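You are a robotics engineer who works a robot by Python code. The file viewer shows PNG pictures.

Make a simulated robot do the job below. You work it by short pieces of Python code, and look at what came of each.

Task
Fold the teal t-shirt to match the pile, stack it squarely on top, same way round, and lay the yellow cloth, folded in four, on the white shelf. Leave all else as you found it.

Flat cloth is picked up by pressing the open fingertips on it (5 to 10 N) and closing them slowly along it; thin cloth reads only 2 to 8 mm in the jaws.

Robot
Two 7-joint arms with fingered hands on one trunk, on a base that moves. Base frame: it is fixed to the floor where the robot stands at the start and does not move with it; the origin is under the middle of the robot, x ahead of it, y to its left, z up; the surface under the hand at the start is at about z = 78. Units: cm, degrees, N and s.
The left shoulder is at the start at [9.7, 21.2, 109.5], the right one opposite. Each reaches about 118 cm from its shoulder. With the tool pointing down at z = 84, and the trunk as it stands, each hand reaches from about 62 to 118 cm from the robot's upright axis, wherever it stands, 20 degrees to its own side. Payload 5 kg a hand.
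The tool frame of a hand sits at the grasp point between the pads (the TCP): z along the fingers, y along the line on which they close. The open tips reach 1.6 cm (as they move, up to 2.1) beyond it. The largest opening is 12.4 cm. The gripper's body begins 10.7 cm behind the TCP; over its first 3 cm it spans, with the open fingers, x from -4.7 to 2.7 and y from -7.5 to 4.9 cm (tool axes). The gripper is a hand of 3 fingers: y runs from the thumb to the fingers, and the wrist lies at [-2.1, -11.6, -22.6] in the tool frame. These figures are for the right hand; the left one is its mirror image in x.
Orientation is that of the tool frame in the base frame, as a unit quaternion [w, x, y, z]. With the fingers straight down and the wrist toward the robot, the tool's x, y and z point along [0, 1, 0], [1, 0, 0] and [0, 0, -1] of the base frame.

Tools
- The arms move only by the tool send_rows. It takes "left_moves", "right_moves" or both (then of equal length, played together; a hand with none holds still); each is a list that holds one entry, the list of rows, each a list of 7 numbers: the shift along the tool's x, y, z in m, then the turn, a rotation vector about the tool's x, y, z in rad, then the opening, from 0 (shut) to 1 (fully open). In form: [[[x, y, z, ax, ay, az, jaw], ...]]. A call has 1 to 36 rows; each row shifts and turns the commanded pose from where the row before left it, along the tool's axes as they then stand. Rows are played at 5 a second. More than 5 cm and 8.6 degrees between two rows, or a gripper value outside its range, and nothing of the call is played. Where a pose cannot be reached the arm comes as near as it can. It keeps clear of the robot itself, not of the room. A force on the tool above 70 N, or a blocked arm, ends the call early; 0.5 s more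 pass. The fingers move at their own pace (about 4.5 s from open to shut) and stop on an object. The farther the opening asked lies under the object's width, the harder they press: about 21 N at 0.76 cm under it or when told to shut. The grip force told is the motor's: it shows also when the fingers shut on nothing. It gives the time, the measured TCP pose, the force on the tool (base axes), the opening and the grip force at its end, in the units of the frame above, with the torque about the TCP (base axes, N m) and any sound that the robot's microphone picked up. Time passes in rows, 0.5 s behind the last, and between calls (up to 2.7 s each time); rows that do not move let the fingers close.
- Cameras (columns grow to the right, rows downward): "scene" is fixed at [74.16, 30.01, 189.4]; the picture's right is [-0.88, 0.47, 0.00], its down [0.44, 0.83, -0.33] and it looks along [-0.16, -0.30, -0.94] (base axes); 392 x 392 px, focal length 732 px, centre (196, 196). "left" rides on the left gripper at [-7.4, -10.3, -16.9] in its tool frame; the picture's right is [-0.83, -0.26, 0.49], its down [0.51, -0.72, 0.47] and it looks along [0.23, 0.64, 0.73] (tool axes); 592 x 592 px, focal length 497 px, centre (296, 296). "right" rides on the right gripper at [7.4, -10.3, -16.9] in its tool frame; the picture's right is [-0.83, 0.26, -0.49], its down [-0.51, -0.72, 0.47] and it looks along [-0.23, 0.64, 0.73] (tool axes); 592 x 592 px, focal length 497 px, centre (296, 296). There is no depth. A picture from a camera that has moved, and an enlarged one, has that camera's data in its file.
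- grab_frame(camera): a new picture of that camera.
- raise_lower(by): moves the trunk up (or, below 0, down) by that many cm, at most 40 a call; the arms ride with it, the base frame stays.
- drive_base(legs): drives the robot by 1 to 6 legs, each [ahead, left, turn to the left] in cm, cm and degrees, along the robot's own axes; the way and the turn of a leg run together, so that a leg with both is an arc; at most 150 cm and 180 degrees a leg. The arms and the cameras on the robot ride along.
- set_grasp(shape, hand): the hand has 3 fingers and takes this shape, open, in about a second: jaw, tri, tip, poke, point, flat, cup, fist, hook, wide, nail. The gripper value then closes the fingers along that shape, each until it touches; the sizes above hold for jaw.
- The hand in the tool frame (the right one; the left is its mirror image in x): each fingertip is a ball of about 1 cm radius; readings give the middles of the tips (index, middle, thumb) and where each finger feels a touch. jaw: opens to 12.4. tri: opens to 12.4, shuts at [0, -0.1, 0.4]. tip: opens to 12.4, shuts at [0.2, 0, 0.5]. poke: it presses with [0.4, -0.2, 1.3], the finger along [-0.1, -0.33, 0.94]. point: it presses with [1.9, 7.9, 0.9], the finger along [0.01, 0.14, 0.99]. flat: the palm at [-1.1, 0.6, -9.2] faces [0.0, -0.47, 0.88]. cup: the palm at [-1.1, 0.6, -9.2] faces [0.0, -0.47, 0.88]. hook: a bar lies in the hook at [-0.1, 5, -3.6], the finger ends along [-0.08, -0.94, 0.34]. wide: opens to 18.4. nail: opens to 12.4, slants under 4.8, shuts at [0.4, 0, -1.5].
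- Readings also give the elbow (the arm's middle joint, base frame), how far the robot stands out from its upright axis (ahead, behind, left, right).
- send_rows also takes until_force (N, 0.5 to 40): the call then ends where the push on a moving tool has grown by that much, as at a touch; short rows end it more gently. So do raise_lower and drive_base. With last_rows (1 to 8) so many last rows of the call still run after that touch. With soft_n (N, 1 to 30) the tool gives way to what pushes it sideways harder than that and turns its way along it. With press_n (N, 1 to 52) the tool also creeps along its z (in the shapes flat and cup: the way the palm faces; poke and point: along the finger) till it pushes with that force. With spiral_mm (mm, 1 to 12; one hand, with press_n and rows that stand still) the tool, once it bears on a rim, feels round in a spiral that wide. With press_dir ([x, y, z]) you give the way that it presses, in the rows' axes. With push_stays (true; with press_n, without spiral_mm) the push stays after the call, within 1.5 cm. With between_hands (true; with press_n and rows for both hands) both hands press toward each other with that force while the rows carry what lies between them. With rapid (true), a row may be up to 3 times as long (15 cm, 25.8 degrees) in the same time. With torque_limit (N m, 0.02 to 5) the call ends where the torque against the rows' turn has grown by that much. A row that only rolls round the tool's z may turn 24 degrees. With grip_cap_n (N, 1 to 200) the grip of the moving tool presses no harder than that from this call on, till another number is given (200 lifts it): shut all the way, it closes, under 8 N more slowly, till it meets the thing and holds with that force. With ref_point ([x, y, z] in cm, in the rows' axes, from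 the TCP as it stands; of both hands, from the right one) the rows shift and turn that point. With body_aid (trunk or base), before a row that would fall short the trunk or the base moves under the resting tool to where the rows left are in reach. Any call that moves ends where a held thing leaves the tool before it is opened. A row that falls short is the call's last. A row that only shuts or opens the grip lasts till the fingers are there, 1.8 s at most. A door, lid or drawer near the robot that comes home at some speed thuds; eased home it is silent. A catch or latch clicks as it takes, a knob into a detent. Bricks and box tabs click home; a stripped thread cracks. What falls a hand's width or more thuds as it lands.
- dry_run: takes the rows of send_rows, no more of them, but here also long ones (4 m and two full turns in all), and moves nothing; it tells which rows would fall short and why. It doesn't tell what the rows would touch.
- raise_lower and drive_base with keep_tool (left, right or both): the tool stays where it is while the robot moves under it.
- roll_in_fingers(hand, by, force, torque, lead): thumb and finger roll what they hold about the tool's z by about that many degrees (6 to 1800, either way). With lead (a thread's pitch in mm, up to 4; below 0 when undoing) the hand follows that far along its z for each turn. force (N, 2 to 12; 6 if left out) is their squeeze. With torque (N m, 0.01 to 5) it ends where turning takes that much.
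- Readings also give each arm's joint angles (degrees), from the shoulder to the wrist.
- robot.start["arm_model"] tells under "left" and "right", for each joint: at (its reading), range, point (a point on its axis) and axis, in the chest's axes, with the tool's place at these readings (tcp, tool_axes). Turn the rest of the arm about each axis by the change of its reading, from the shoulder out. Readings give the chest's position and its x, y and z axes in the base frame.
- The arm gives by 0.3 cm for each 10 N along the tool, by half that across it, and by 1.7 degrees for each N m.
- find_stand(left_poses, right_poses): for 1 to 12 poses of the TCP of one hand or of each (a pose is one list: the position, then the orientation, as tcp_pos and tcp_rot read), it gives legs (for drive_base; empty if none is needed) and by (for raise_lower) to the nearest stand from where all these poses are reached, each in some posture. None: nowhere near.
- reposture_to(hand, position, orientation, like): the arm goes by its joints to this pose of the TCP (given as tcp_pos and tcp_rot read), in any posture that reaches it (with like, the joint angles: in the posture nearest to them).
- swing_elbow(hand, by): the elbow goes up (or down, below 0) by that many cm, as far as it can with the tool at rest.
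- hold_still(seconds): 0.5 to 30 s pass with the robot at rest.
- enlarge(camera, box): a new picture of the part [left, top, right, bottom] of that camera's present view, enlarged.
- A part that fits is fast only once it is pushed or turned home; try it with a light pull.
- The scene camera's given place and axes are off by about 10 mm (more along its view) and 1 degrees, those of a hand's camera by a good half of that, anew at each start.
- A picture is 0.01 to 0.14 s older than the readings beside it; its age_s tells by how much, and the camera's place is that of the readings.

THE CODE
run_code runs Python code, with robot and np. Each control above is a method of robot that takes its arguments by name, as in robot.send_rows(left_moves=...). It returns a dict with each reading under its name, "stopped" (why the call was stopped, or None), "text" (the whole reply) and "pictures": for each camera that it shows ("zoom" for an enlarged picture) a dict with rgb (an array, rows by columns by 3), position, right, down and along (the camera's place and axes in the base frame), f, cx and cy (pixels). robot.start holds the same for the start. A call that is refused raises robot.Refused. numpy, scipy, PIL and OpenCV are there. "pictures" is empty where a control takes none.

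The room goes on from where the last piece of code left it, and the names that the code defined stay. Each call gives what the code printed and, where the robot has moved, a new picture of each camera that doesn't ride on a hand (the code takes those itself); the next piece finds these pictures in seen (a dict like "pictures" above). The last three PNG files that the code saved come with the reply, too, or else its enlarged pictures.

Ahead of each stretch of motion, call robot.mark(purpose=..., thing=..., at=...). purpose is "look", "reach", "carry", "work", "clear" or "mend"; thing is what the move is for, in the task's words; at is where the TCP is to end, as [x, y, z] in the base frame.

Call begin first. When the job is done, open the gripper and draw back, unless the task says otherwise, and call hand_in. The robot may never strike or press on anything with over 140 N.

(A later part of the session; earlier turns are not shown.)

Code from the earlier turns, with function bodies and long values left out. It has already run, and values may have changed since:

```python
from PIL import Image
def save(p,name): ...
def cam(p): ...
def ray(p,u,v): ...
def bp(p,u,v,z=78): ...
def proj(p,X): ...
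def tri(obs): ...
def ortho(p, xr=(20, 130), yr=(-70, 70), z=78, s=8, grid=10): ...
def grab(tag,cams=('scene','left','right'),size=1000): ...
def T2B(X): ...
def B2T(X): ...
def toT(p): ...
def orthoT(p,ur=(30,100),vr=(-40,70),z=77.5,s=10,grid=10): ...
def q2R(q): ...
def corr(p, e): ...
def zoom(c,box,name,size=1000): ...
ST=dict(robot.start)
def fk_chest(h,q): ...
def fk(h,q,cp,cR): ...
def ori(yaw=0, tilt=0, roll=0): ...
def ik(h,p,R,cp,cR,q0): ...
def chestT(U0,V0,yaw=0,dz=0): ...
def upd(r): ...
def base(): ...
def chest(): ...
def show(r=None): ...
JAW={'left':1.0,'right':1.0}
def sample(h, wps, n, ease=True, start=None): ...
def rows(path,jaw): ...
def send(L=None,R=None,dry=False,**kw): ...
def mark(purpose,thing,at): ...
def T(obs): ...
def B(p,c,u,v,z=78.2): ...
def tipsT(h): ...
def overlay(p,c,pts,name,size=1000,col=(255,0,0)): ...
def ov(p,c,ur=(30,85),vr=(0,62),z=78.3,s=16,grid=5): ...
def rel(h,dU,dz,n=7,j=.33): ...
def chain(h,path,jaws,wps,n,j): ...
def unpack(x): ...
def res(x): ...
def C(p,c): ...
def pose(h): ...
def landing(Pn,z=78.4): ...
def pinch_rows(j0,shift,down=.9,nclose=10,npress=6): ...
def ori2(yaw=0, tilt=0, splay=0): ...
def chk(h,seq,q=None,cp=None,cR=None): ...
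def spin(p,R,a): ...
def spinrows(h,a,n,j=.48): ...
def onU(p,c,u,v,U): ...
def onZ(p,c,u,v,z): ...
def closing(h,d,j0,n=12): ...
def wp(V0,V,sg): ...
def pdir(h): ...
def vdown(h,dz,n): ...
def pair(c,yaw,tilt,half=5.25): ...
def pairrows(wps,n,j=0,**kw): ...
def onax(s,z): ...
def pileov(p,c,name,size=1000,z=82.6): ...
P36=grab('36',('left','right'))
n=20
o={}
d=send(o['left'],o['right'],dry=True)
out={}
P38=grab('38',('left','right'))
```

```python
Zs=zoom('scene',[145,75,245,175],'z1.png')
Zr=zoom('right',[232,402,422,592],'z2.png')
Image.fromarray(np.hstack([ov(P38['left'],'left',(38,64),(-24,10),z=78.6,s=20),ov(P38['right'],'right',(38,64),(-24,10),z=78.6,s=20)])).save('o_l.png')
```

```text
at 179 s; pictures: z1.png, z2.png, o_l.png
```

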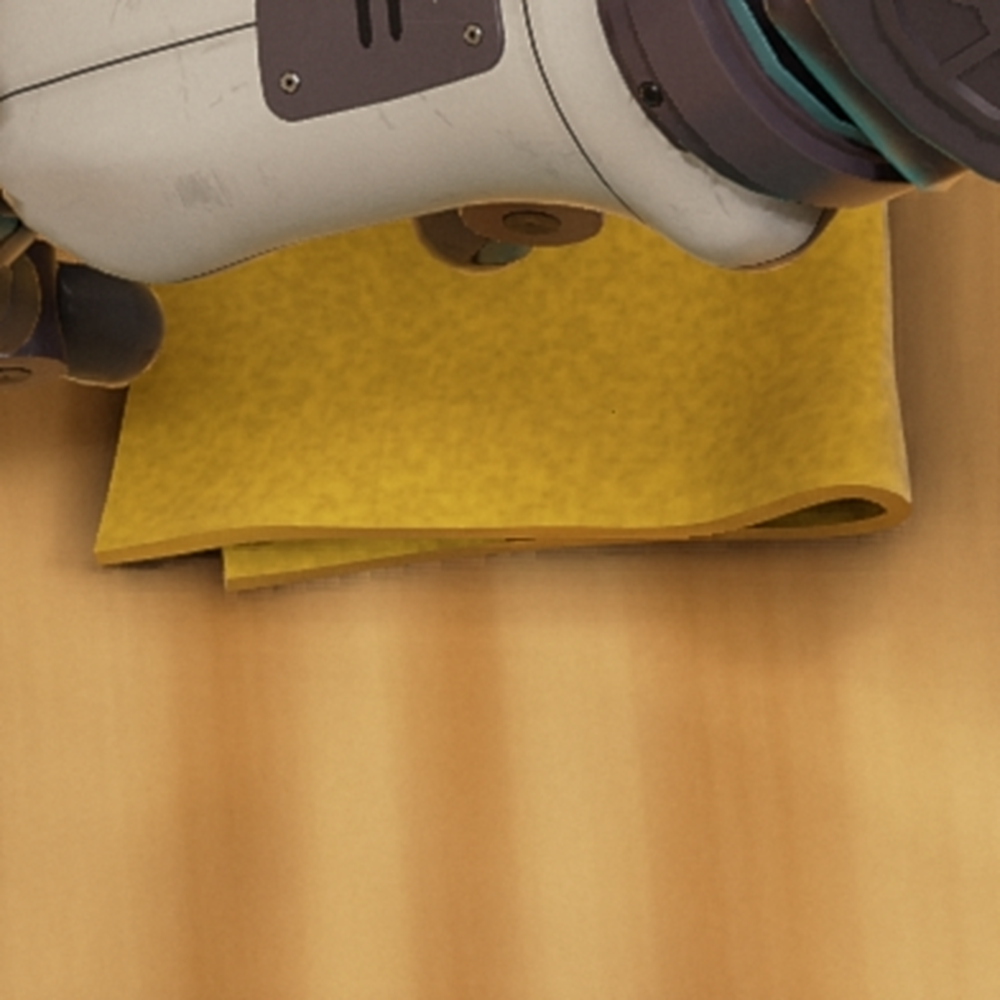

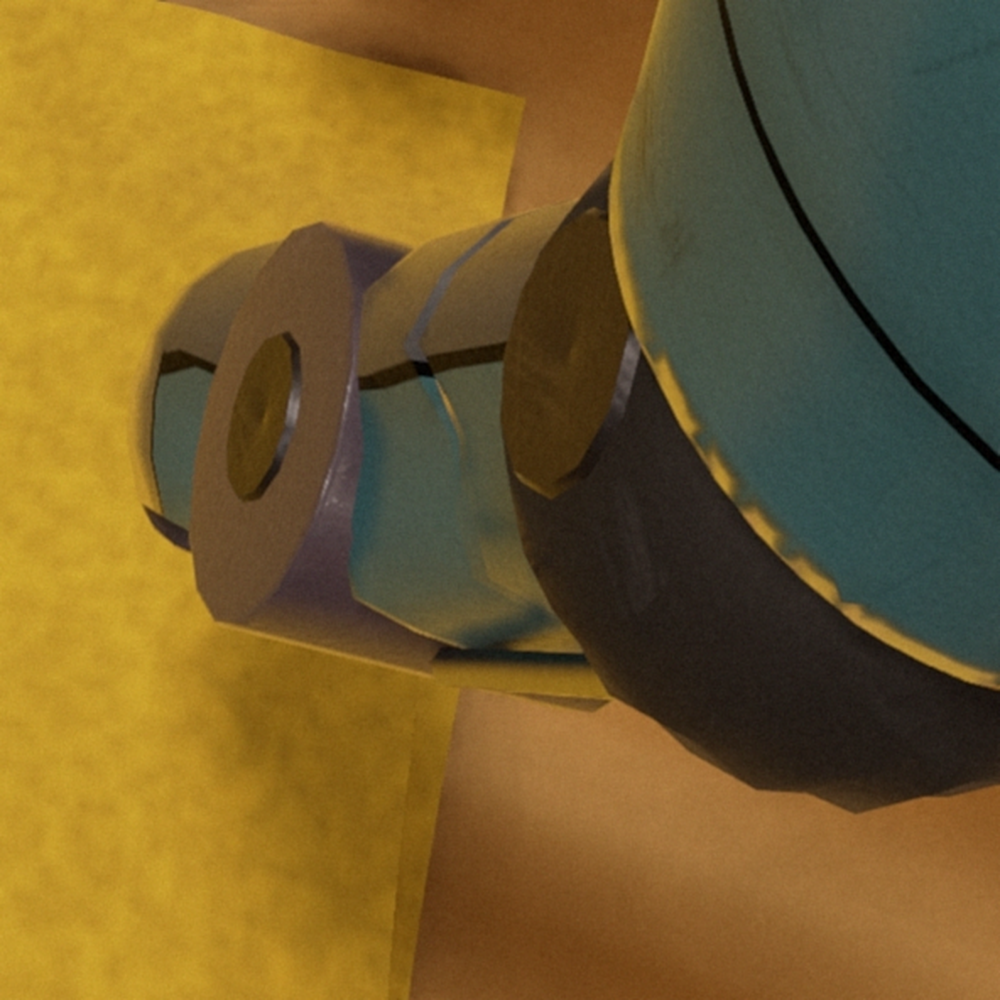

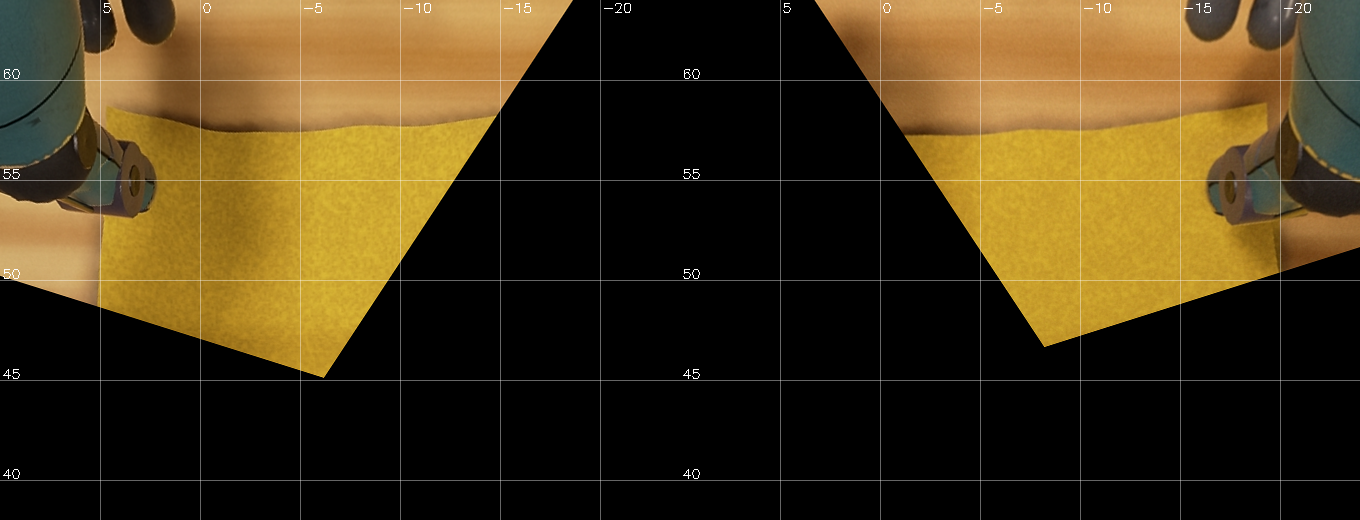

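```python
mark('mend','yellow cloth',[40.8,-16,80.5])
o={}
for h,sg,V,z,du in(('left',-1,1.3,80.8,1.7),('right',1,-16.2,80.55,2.5)):
    R=ori2(0,0,5*sg)
    p1=sample(h,[(.65,[44.3,V,84.2],R),(1,[43.3,V,z],R)],12)
    p2=sample(h,[(1,[43.3-du,V,z],R)],7,start=p1[-1])
    o[h]=rows(p1+[p1[-1]]+p2[1:],.33)
d=send(o['left'],o['right'],dry=True)
if 'every row is in reach' in d['text']:
    r=send(o['left'],o['right'])
    P39=grab('39',('left','right')); Zs=zoom('scene',[145,75,245,175],'z1.png')
```

```text
DRY: every row is in reach
left fingertips at the last pose, as now bent (base frame): [[41.6, -16.5, 80.0], [42.5, -14.3, 79.8], [36.3, -13.3, 80.1]]
right fingertips at the last pose, as now bent (base frame): [[34.6, -30.8, 80.8], [33.6, -33.1, 80.5], [28.6, -29.4, 80.8]]
t 183.5 stopped: None
  > left joints allow a turn about the tool's z of: [220.0, -110.0]
  > right joints allow a turn about the tool's z of: [100.0, -230.0]
left p [41.64  1.36 80.81] z [-0.   -0.09 -1.  ] y [ 1. -0. -0.] F [ 0.  -0.1  0.2] open 3.78 grip 0.1 elb [ 4. 37. 85.]
    q [80.8, 42.2, -41.7, 117.2, 38.9, -88.8, 50.9] tips [[-0.89, 2.97, 0.44], [1.48, 3.02, 0.5], [-0.05, -3.1, 0.33]] {}
right p [ 40.77 -16.07  80.6 ] z [-0.    0.09 -1.  ] y [ 1. -0. -0.] F [0.4 0.1 0.3] open 3.84 grip 0.1 elb [ 14. -61.  94.]
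    q [102.5, 36.4, -70.0, 115.8, 41.1, -87.4, 73.5] tips [[0.94, 2.99, 0.52], [-1.61, 3.09, 0.54], [-0.09, -3.04, 0.46]] {}
base [-33.1 -14.8   0.2] chest [-25.2 -14.5 110.6]
at 184 s; pictures: scene, left_39.png, right_39.png, z1.png
```

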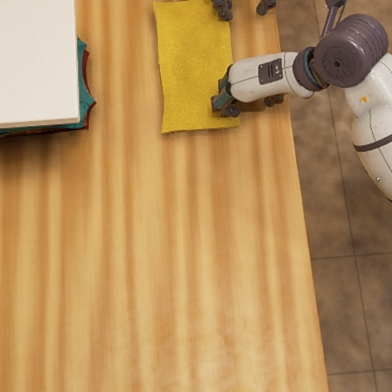

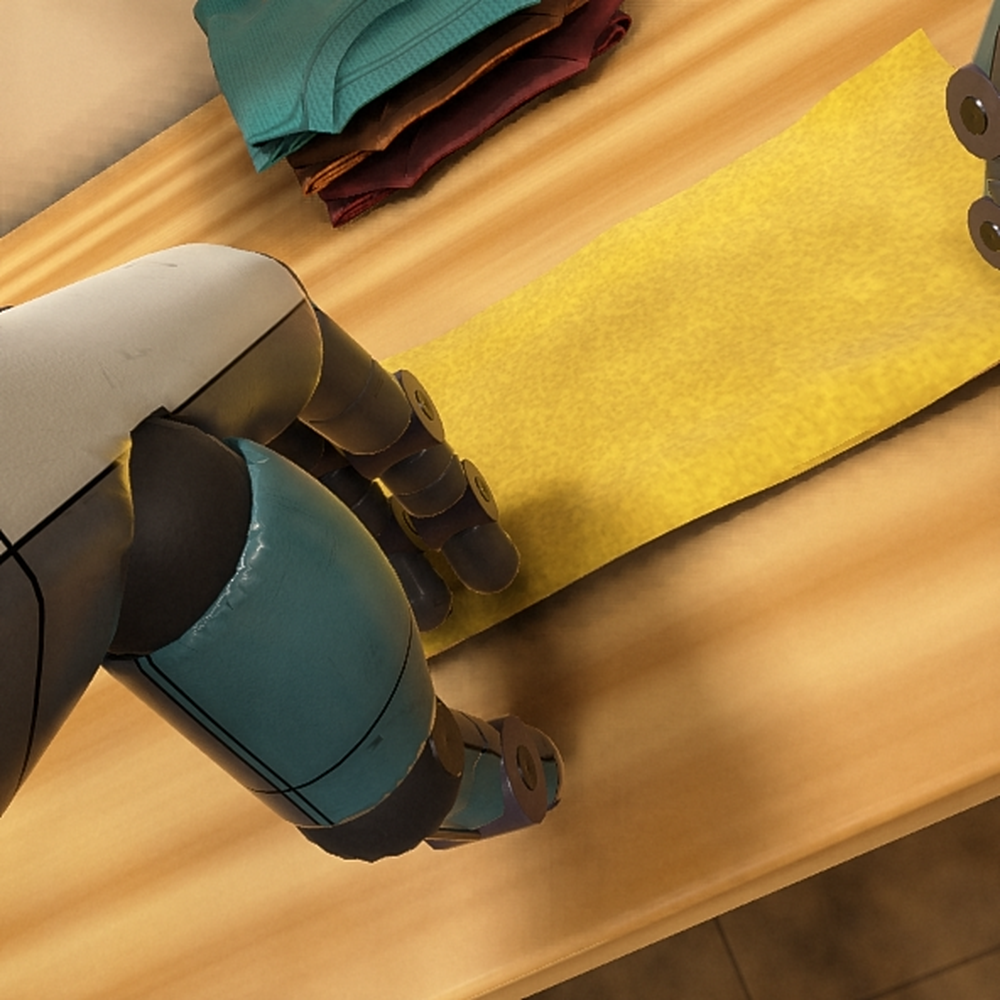

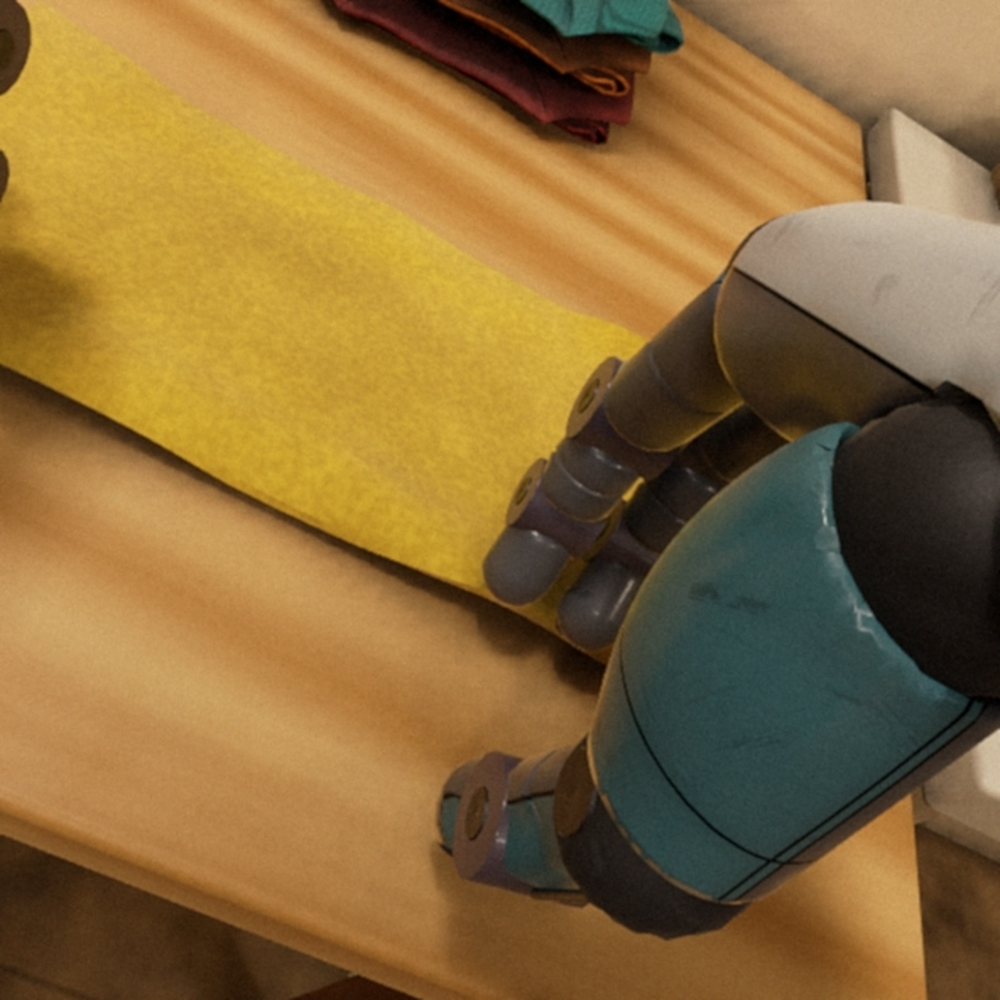

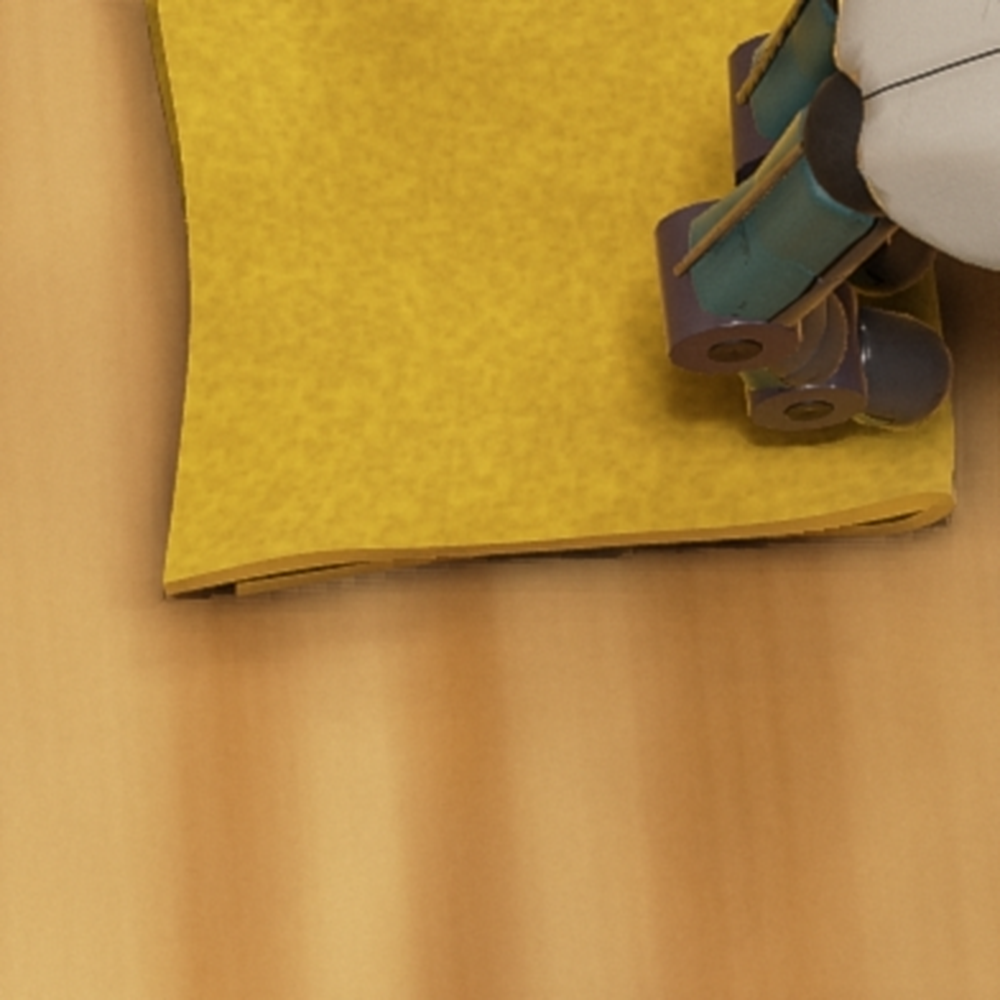

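```python
print(pose('left'),pose('right'),JAW)
```

```text
(array([41.64354711,  1.35999842, 80.81442863]), array([[ 2.16084246e-03,  9.99997632e-01, -2.59705592e-04],
       [ 9.96255373e-01, -2.17520296e-03, -8.64320537e-02],
       [-8.64324140e-02, -7.19670391e-05, -9.96257714e-01]])) (array([ 40.76619837, -16.06545678,  80.59644923]), array([[ 4.97963962e-03,  9.99987354e-01, -7.03756494e-04],
       [ 9.95753558e-01, -4.89386028e-03,  9.19287822e-02],
       [ 9.19241755e-02, -1.15854024e-03, -9.95765336e-01]])) {'left': 0.33, 'right': 0.33}
at 184 s; pictures: none, as the robot has not moved
```

```python
Pn=grab('a')
Image.fromarray(ov(Pn['scene'],'scene',ur=(28,75),vr=(-28,22),z=78.8,s=20)).save('ortho.png')
show()
```

```text
left p [41.64  1.36 80.81] z [-0.   -0.09 -1.  ] y [ 1. -0. -0.] F [ 0.  -0.1  0.2] open 3.78 grip 0.1 elb [ 4. 37. 85.]
    q [80.8, 42.2, -41.7, 117.2, 38.9, -88.8, 50.9] tips [[-0.89, 2.97, 0.44], [1.48, 3.02, 0.5], [-0.05, -3.1, 0.33]] {}
right p [ 40.77 -16.07  80.6 ] z [-0.    0.09 -1.  ] y [ 1. -0. -0.] F [0.4 0.1 0.3] open 3.84 grip 0.1 elb [ 14. -61.  94.]
    q [102.5, 36.4, -70.0, 115.8, 41.1, -87.4, 73.5] tips [[0.94, 2.99, 0.52], [-1.61, 3.09, 0.54], [-0.09, -3.04, 0.46]] {}
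base [-33.1 -14.8   0.2] chest [-25.2 -14.5 110.6]
at 184 s; pictures: left_a.png, right_a.png, ortho.png
```

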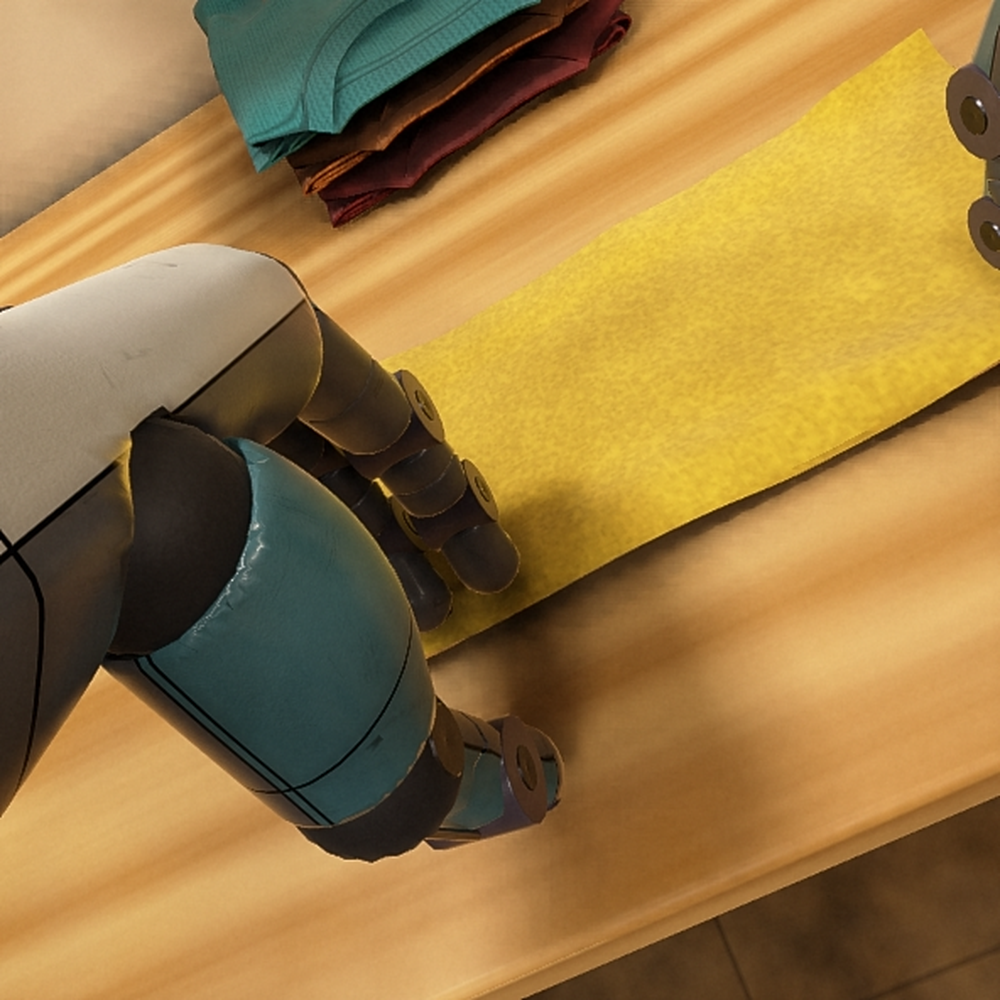

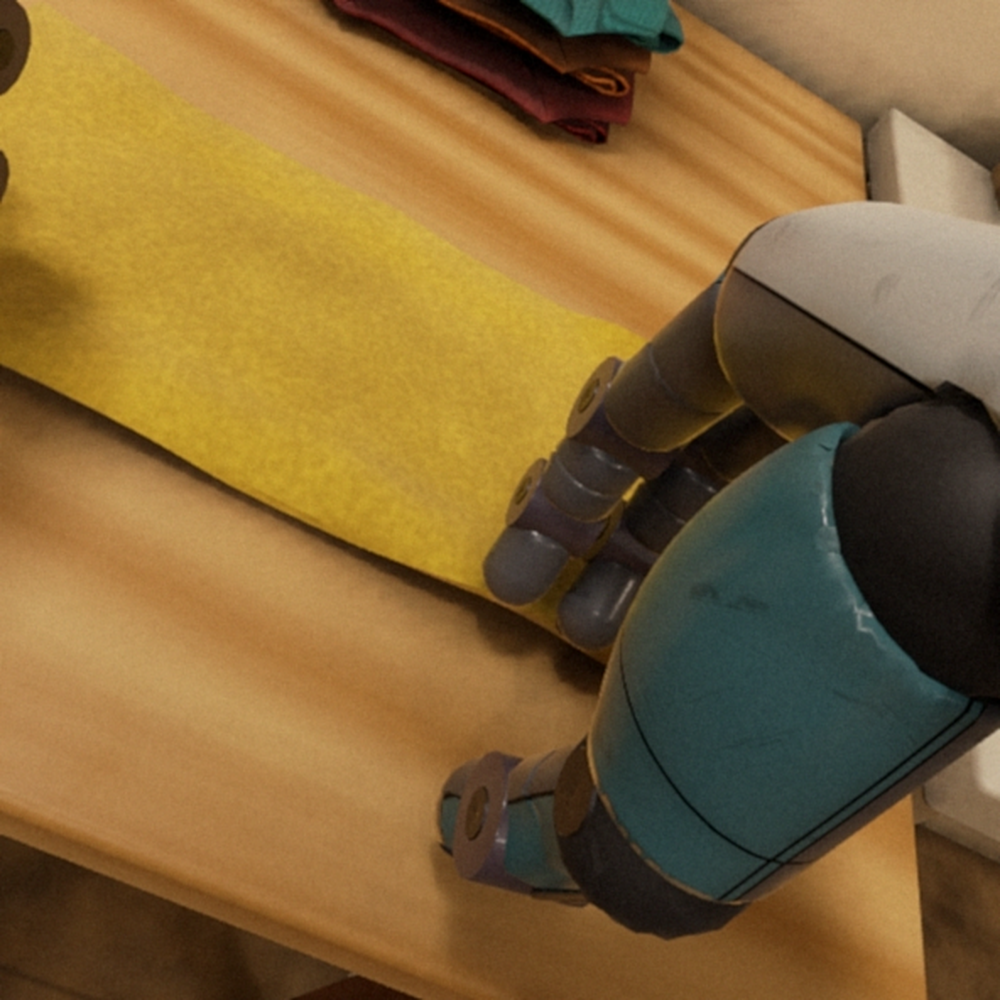

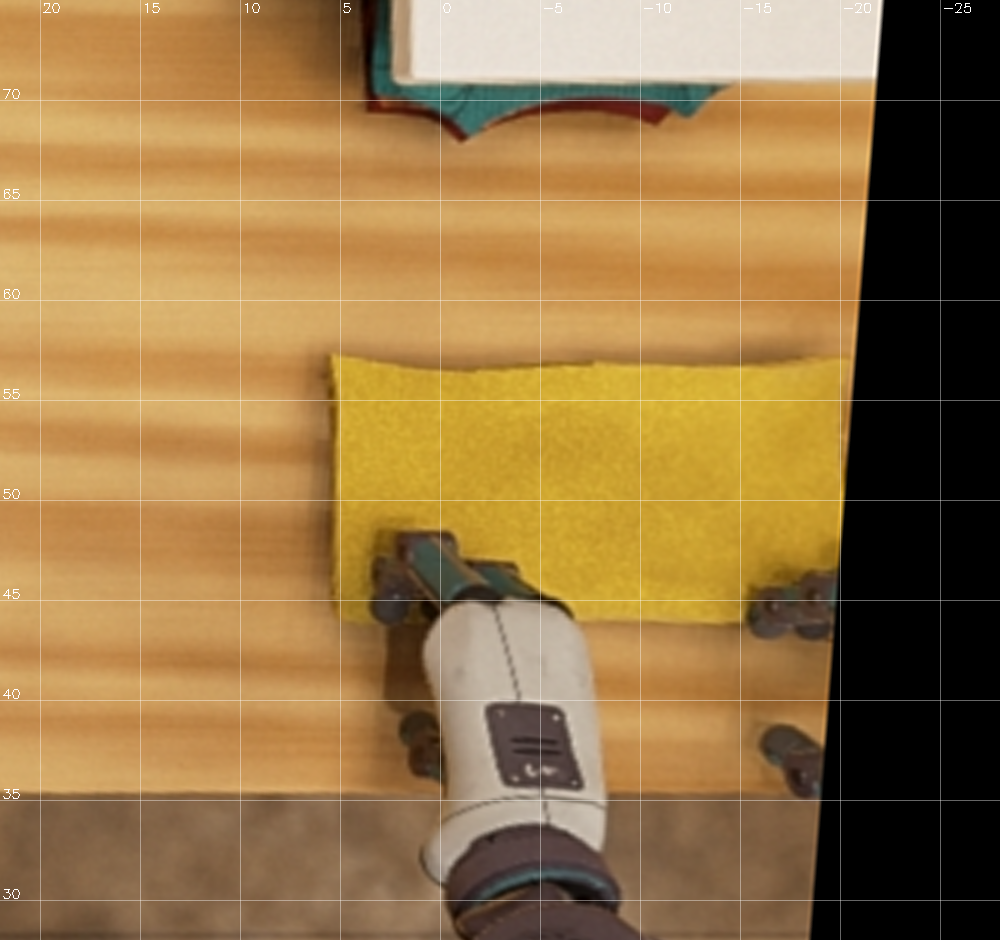

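```python
print([ (j['range']) for j in robot.start['arm_model']['left']['joints']] if 'joints' in robot.start['arm_model']['left'] else robot.start['arm_model']['left'])
c0=np.array([50.4,-7.5,80.3])
seq=[((45,-2,85),ori(-25,1)),((48,-6,85),ori(-50,1))]+[(c0,ori(y,1)) for y in(-70,-80,-90,-60,-30,0)]+[((44.8,-7.5,80.3),ori(y,1)) for y in (0,10,20)]
chk('left',seq)
seq=[((45,-12,85),ori(25,1)),((48,-9,85),ori(50,1))]+[(c0,ori(y,1)) for y in(70,80,90,60,30,0)]+[((44.8,-7.5,80.3),ori(y,1)) for y in (0,-10,-20)]
chk('right',seq)
# edges from hand cameras
print(B(Pn['left'],'left',921,28,79.2),B(Pn['left'],'left',385,360,79.2),B(Pn['left'],'left',700,520,79.0),B(Pn['left'],'left',995,368,79.0))
print(B(Pn['right'],'right',625,327,79.2),B(Pn['right'],'right',605,663,79.0),B(Pn['right'],'right',200,470,79.0))
```

```text
{'at': [65.87, 53.72, -12.57, 136.45, 50.84, -103.46, 43.63], 'range': [[-66.0, 170.0], [-23.0, 147.0], [-147.0, 147.0], [2.0, 144.0], [-164.0, 164.0], [-115.0, 115.0], [-172.0, 172.0]], 'point': [[2.0, 12.79, 0.0], [2.0, 21.17, 0.0], [9.75, 32.74, -3.47], [29.84, 59.28, -8.63], [32.55, 51.43, 3.35], [32.36, 31.22, 25.56], [37.61, 31.24, 23.9]], 'axis': [[0.0, -1.0, 0.0], [0.4088, 0.0, 0.9126], [-0.54, -0.8062, 0.2419], [0.6291, -0.5775, -0.5203], [0.0061, 0.673, -0.7396], [-0.2054, -0.723, -0.6596], [-0.9532, -0.0049, 0.3023]], 'slides': [False, False, False, False, False, False, False], 'tcp': [54.87, 29.21, 13.89], 'tool_axes': [[-0.0044, 1.0, 0.0025], [0.8151, 0.0021, 0.5793], [0.5793, 0.0046, -0.8151]]}
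left [45 -2 85] [ 89.  39. -43. 110.  51. -83.  25.] 0.0 0.0 elb [ 9. 35. 88.] wr [ 35.   5. 107.]
left [48 -6 85] [ 92.  33. -43.  98.  65. -80.  -3.] 0.0 0.0 elb [12. 31. 88.] wr [ 42.   5. 107.]
left [50.4 -7.5 80.3] [ 92.  29. -43.  86.  75. -80. -30.] 0.0 0.0 elb [14. 28. 87.] wr [ 48.   4. 103.]
left [50.4 -7.5 80.3] [ 93.  27. -43.  82.  80. -84. -41.] 0.0 0.0 elb [15. 26. 88.] wr [ 50.   5. 103.]
left [50.4 -7.5 80.3] [ 95.  25. -44.  77.  85. -88. -52.] 0.0 0.0 elb [16. 25. 89.] wr [ 53.   4. 103.]
left [50.4 -7.5 80.3] [ 89.  28. -41.  90.  67. -79. -19.] 0.0 0.0 elb [13. 27. 86.] wr [ 46.   4. 103.]
left [50.4 -7.5 80.3] [ 85.  27. -39.  99.  44. -82.  13.] 0.0 0.0 elb [11. 26. 83.] wr [ 41.   0. 103.]
left [50.4 -7.5 80.3] [ 84.  22. -40. 102.  23. -95.  41.] 0.0 0.0 elb [12. 23. 81.] wr [ 38.  -5. 103.]
left [44.8 -7.5 80.3] [ 80.  24. -40. 111.  23. -99.  44.] 0.0 0.0 elb [ 9. 24. 80.] wr [ 33.  -5. 103.]
left [44.8 -7.5 80.3] [  80.   22.  -40.  110.   17. -105.   52.] 0.0 0.0 elb [10. 23. 79.] wr [ 33.  -7. 103.]
left [44.8 -7.5 80.3] [  81.   20.  -41.  109.   12. -111.   59.] 0.0 0.0 elb [11. 21. 79.] wr [ 33. -10. 103.]
right [ 45 -12  85] [108.  32. -70. 106.  51. -76.  45.] 0.0 0.0 elb [ 17. -58.  98.] wr [ 35. -19. 107.]
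right [48 -9 85] [108.  29. -67.  95.  67. -67.  12.] 0.0 0.0 elb [ 18. -56.  97.] wr [ 42. -20. 107.]
right [50.4 -7.5 80.3] [105.  24. -65.  83.  80. -66. -19.] 0.0 0.0 elb [ 19. -52.  95.] wr [ 48. -19. 103.]
right [50.4 -7.5 80.3] [105.  22. -64.  78.  86. -70. -32.] 0.0 0.0 elb [ 20. -50.  95.] wr [ 50. -20. 103.]
right [50.4 -7.5 80.3] [105.  20. -63.  74.  91. -74. -44.] 0.0 0.0 elb [ 20. -49.  95.] wr [ 53. -19. 103.]
right [50.4 -7.5 80.3] [102.  24. -62.  86.  70. -67.  -6.] 0.0 0.0 elb [ 18. -52.  93.] wr [ 46. -19. 103.]
right [50.4 -7.5 80.3] [ 99.  23. -61.  94.  46. -75.  31.] 0.0 0.0 elb [ 18. -51.  90.] wr [ 41. -15. 103.]
right [50.4 -7.5 80.3] [ 98.  17. -61.  95.  29. -92.  60.] 0.0 0.0 elb [ 19. -47.  89.] wr [ 38. -10. 103.]
right [44.8 -7.5 80.3] [ 96.  19. -62. 104.  29. -97.  63.] 0.0 0.0 elb [ 17. -48.  88.] wr [ 33. -10. 103.]
right [44.8 -7.5 80.3] [  96.   17.  -62.  103.   25. -103.   71.] 0.0 0.0 elb [ 18. -46.  87.] wr [ 33.  -8. 103.]
right [44.8 -7.5 80.3] [  96.   14.  -62.  101.   22. -110.   78.] 0.0 0.0 elb [ 18. -44.  87.] wr [ 33.  -5. 103.]
[ 57.9 -20.4  79.2] [56.7  2.2 79.2] [43.7 -5.2 79. ] [ 43.8 -13.7  79. ]
[ 57.2 -16.8  79.2] [ 43.3 -18.7  79. ] [43.2 -7.1 79. ]
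at 184 s; pictures: none, as the robot has not moved
```

```python
pl,Rl=pose('left'); pr,Rr=pose('right')
wl=[(.2,pl+[.2,-.1,2.6],ori2(-3,0,-5)),(.62,(47.3,-4.3,84.6),ori2(-52,1,-2)),(.86,(50.2,-7.3,83.3),ori(-82,1)),(1,(50.4,-7.5,81.6),ori(-85,1))]
wr=[(.2,pr+[-.4,0,2.7],ori2(0,3,6)),(.52,(33,-15.2,85),ori2(0,35,11)),(.8,(27.8,-13.2,82.2),ori2(0,64,16)),(1,(27,-12.5,78.6),ori2(0,75,18))]
n=22
L=rows(sample('left',wl,n),np.r_[[.33]*3,np.linspace(.33,1,16),[1]*3]); R=rows(sample('right',wr,n),np.r_[[.33]*4,np.linspace(.33,.52,8),[.52]*10])
send(L,R,dry=True)
# check the later fold arc with half 4.5, splay 18
for h,s in(('left',1),('right',-1)):
    chk(h,[((u,-8+s*4.5,z),ori2(0,t,-s*18)) for u,z,t in[(38,85,30),(28,78.6,75),(34,77,75),(35,85,60),(42,92,30),(50,88,5),(55,82,-12)]])
```

```text
DRY: every row is in reach
left fingertips at the last pose, as now bent (base frame): [[42.1, -28.6, 80.8], [44.4, -29.3, 80.8], [44.8, -23.0, 80.8]]
right fingertips at the last pose, as now bent (base frame): [[21.4, -21.5, 82.0], [21.2, -24.0, 81.8], [19.7, -21.9, 76.1]]
left [38.  -3.5 85. ] [ 62.  44. -34. 134.  13. -64.  61.] 0.0 0.0 elb [-5. 39. 79.] wr [18.  6. 97.]
left [28.  -3.5 78.6] [ 14.  10.  -8. 129. -13.   7.  25.] 0.0 0.0 elb [-38.  15.  64.] wr [ 5.  5. 73.]
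left [34.  -3.5 77. ] [ 22.  10.  -8. 121. -12.   8.  26.] 0.0 0.0 elb [-32.  15.  63.] wr [11.  5. 71.]
left [35.  -3.5 85. ] [ 31.  18. -12. 134.  -3. -28.  27.] 0.0 0.0 elb [-24.  20.  63.] wr [11.  5. 85.]
left [42.  -3.5 92. ] [ 61.  19. -13. 130.  18. -79.  31.] 0.0 0.0 elb [-1. 21. 70.] wr [ 22.   5. 104.]
left [50.  -3.5 88. ] [ 75.  15. -14. 107.  27. -95.  31.] 0.0 0.0 elb [ 9. 18. 76.] wr [ 37.   5. 108.]
left [55.  -3.5 82. ] [ 82.  12. -15.  87.  30. -99.  28.] 0.0 0.0 elb [13. 16. 80.] wr [ 48.   5. 105.]
right [ 38.  -12.5  85. ] [ 92.  41. -71. 131.   4. -75.  86.] 0.0 0.0 elb [  9. -64.  89.] wr [ 18. -21.  97.]
right [ 28.  -12.5  78.6] [ 79.  42. -96. 126. -75. -79. 109.] 0.0 0.0 elb [  3. -65.  82.] wr [  5. -21.  73.]
right [ 34.  -12.5  77. ] [ 82.  40. -95. 118. -73. -75. 114.] 0.0 0.0 elb [  4. -64.  82.] wr [ 11. -21.  71.]
right [ 35.  -12.5  85. ] [ 91.  43. -90. 131. -43. -75. 102.] 0.0 0.0 elb [  7. -66.  88.] wr [ 11. -21.  85.]
right [ 42.  -12.5  92. ] [108.  42. -78. 127.  15. -73.  91.] 0.0 0.0 elb [ 13. -65.  99.] wr [ 22. -21. 104.]
right [ 50.  -12.5  88. ] [111.  35. -73. 105.  47. -70.  75.] 0.0 0.0 elb [ 17. -60. 100.] wr [ 37. -21. 108.]
right [ 55.  -12.5  82. ] [110.  28. -71.  84.  63. -72.  62.] 0.0 0.0 elb [ 19. -55.  98.] wr [ 48. -21. 105.]
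at 184 s; pictures: scene
```

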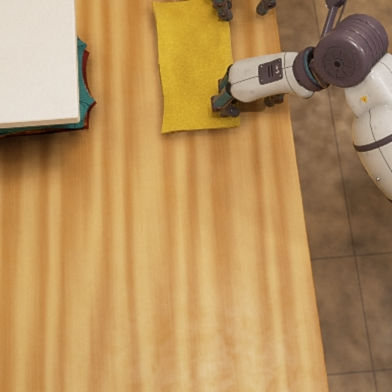

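```python
mark('reach','yellow cloth',(50.4,-7.5,80.3))
r=send(L,R)
Pn=grab('a',cams=('scene','left'))
landing({'left':Pn['left']},z=79)
print(tipsT('left').round(2))
```

```text
t 188.4 stopped: None
  > left joints allow a turn about the tool's z of: [130.0, -210.0]
  > right joints allow a turn about the tool's z of: [160.0, -270.0]
left p [50.5  -7.48 81.62] z [ 0.01 -0.02 -1.  ] y [ 0.09 -1.    0.02] F [0.1 0.  0.2] open 11.79 grip 0.2 elb [15. 27. 90.]
    q [96.0, 27.6, -46.1, 79.5, 84.9, -84.3, -45.9] tips [[-0.93, 7.1, 0.43], [1.59, 7.09, 0.56], [0.01, -7.35, 0.25]] {}
right p [ 27.01 -12.52  78.58] z [ 0.92  0.31 -0.25] y [0.26 0.01 0.97] F [0.  0.4 0.1] open 6.27 grip 0.1 elb [  2. -65.  82.]
    q [78.3, 42.6, -95.9, 127.4, -75.9, -78.4, 107.3] tips [[0.88, 4.13, 0.51], [-1.53, 4.09, 0.5], [0.02, -4.29, 0.4]] {}
base [-33.1 -14.8   0.2] chest [-25.2 -14.5 110.6]
left [[50.2, -14.6, 81.3], [52.7, -14.4, 81.2], [49.9, -0.2, 81.3]]
[[ 50.21 -14.64  81.3 ]
 [ 52.72 -14.41  81.18]
 [ 49.85  -0.17  81.26]]
at 189 s; pictures: scene, scene_a.png, left_a.png, left_ov.png
```

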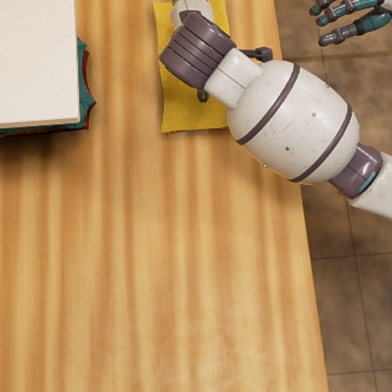

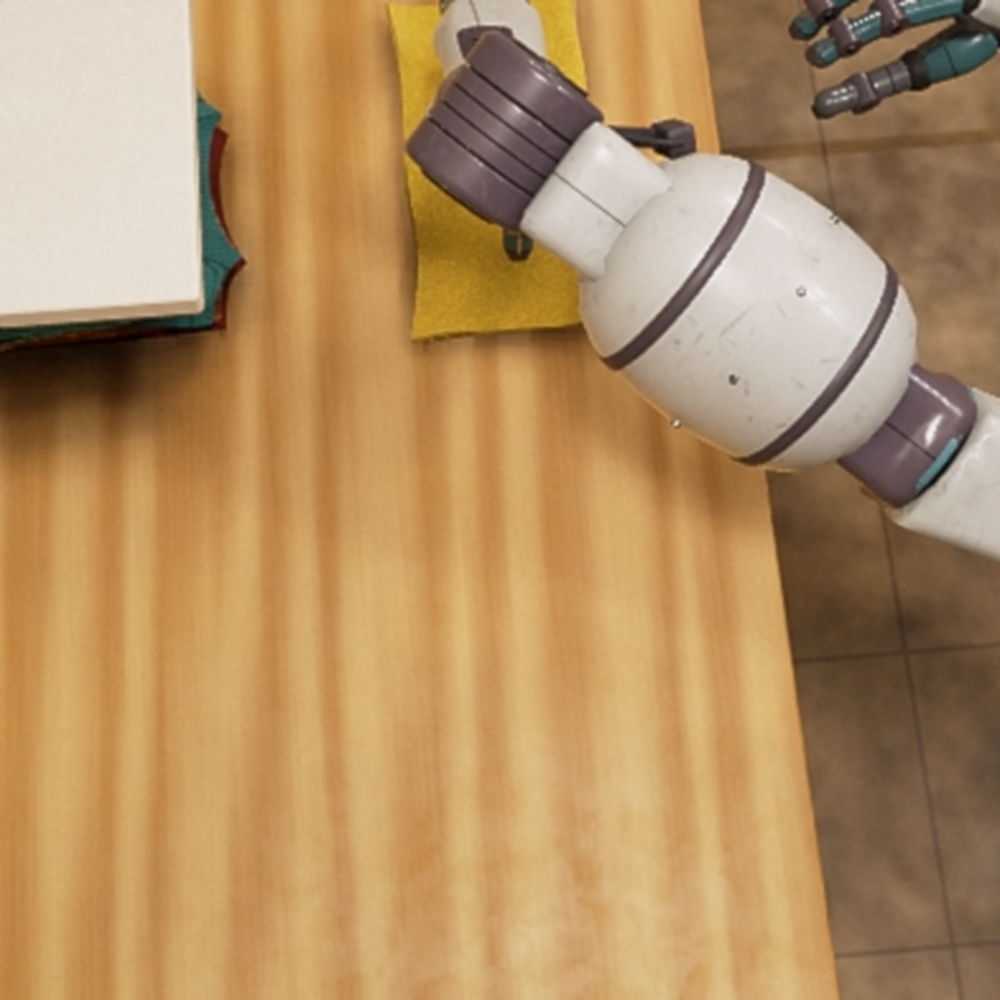

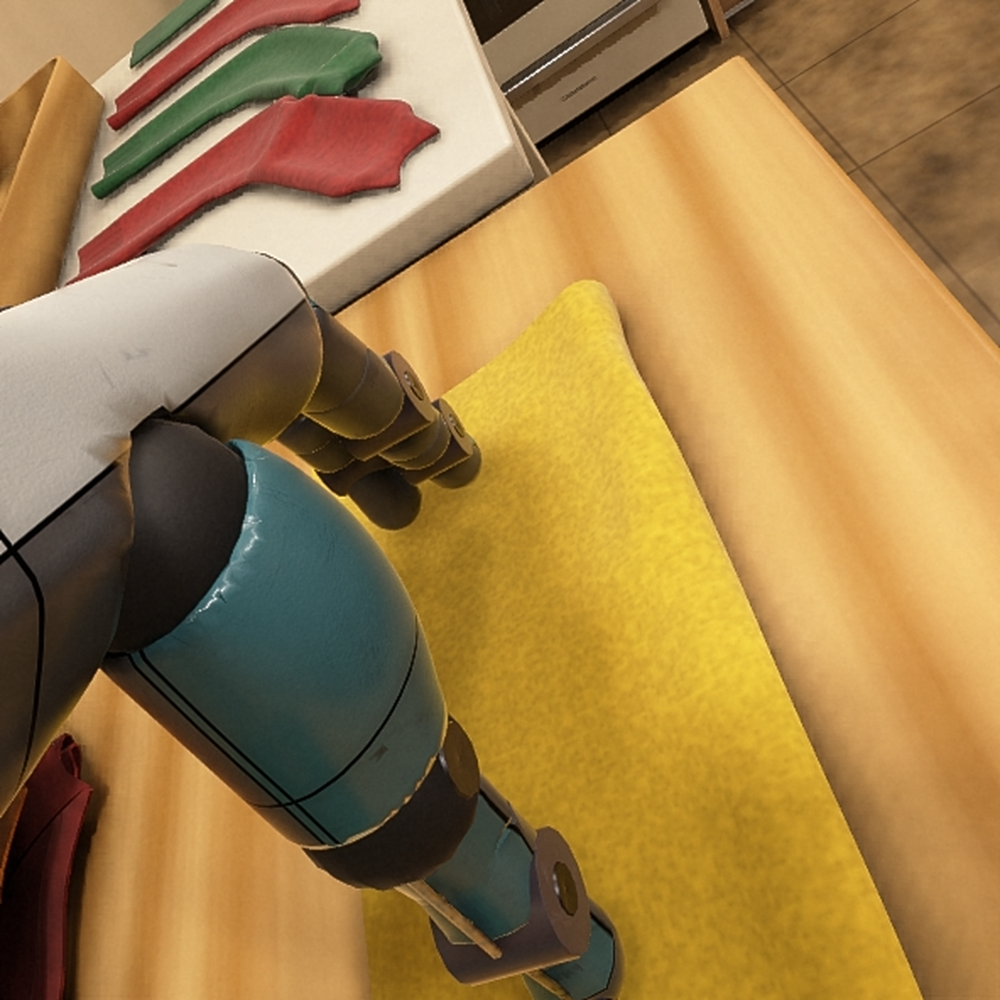

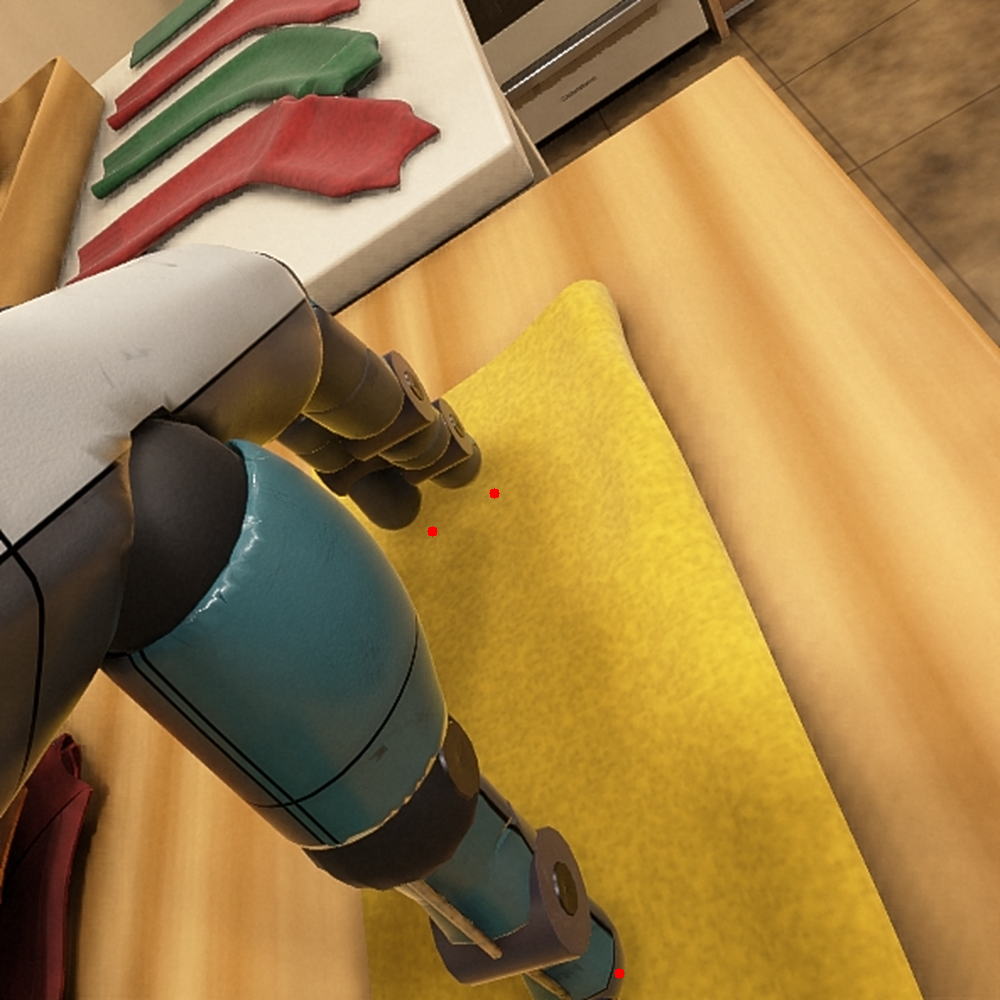

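```python
r=send([[0,0,.004,0,0,0,1]]*2+[[0,0,0,0,0,0,1]]*7,None,press_n=6)
print(r['text'])
```

```text
t 193.6 stopped: None
  > left joints allow a turn about the tool's z of: [130.0, -210.0]
left p [50.38 -7.52 79.92] z [ 0.01 -0.01 -1.  ] y [ 0.09 -1.    0.02] F [0.3 1.4 5.7] open 11.58 grip 0.1 elb [15. 27. 89.]
    q [94.9, 27.5, -46.3, 79.3, 84.2, -83.3, -46.7] tips [[-0.72, 7.1, 0.5], [1.49, 7.19, 0.51], [0.04, -7.04, 0.19]] {}
right p [ 26.97 -12.51  78.58] z [ 0.92  0.31 -0.25] y [0.26 0.01 0.96] F [-0.2  0.6 -0.1] open 6.27 grip 0.1 elb [  2. -65.  82.]
    q [78.3, 42.6, -95.9, 127.4, -75.8, -78.4, 107.3] tips [[0.88, 4.13, 0.51], [-1.53, 4.09, 0.5], [0.02, -4.29, 0.4]] {}
base [-33.1 -14.8   0.2] chest [-25.2 -14.5 110.7]
t: 193.6
left_tcp_pos: [43.83, -25.95, 79.59]
left_tcp_rot: [0.008, 0.989, -0.15, 0.002]
left_contact_force: [0.8, 1.2, 5.7]
left_mean force: [0.4, 0.42, 4.04]
left_torque: [0.12, -0.07, 0.02]
left_opening: 11.58
left_grasp_force: 0.1
left_shape: jaw
left_fingertips: [[-0.72, 7.1, 0.5], [1.49, 7.19, 0.51], [0.04, -7.04, 0.19]]
left_joint angles: [94.9, 27.5, -46.3, 79.3, 84.2, -83.3, -46.7]
left_elbow: [24.01, 18.9, 89.21]
right_tcp_pos: [20.03, -21.96, 79.19]
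right_tcp_rot: [0.429, 0.598, 0.518, 0.436]
right_contact_force: [0.0, 0.6, -0.1]
right_mean force: [0.0, 0.55, -0.09]
right_torque: [0.01, 0.0, -0.12]
right_opening: 6.27
right_grasp_force: 0.1
right_shape: jaw
right_fingertips: [[0.88, 4.13, 0.51], [-1.53, 4.09, 0.5], [0.02, -4.29, 0.4]]
right_joint angles: [78.3, 42.6, -95.9, 127.4, -75.8, -78.4, 107.3]
right_elbow: [-23.19, -61.1, 81.5]
left joints allow a turn about the tool's z of: [130.0, -210.0]
trunk travel left (down, up): [-28.3, 28.0]
robot x, y, heading: [-36.22, -1.07, -22.2]
stands out: [91.0, 30.0, 50.0, 59.0]
chest position: [-28.84, -3.76, 110.66]
chest axes: [[0.7517, -0.307, -0.5836], [0.3781, 0.9258, -0.0001], [0.5403, -0.2206, 0.812]]
at 194 s; pictures: scene
```

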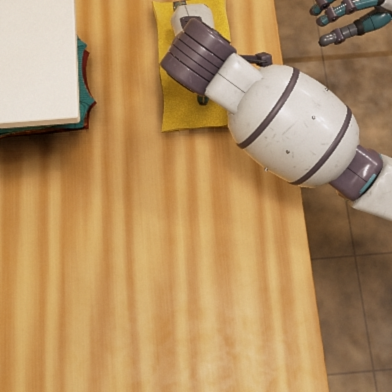

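```python
p,R0=pose('left')
wl=[(.5,(50.2,-7.6,p[2]),ori(-40,.8)),(1,(48.2,-8,p[2]),ori(5,.8))]
L=rows(sample('left',wl,22),1.0)
mark('work','yellow cloth',(48.2,-8,80))
r=send(L,None,press_n=5)
Pn=grab('a')
Image.fromarray(ov(Pn['scene'],'scene',ur=(28,75),vr=(-28,22),z=78.8,s=20)).save('ortho.png')
```

```text
t 198.8 stopped: None
  > left joints allow a turn about the tool's z of: [220.0, -30.0]
left p [48.28 -7.95 79.96] z [ 0.01 -0.   -1.  ] y [1.   0.08 0.01] F [ 1.4 -0.2  4.6] open 10.83 grip 0.0 elb [12. 25. 83.]
    q [86.4, 26.0, -46.9, 104.7, 25.6, -96.1, 51.9] tips [[-0.87, 7.1, 0.32], [1.54, 7.14, 0.39], [-0.11, -6.74, 0.22]] {}
right p [ 26.99 -12.53  78.58] z [ 0.92  0.31 -0.25] y [0.26 0.01 0.96] F [-0.2  0.6 -0.1] open 6.27 grip 0.2 elb [  2. -65.  82.]
    q [78.3, 42.6, -95.9, 127.4, -75.8, -78.4, 107.2] tips [[0.88, 4.13, 0.51], [-1.53, 4.09, 0.5], [0.02, -4.29, 0.4]] {}
base [-33.1 -14.8   0.2] chest [-25.2 -14.5 110.7]
at 201 s; pictures: scene, left_a.png, right_a.png, ortho.png
```

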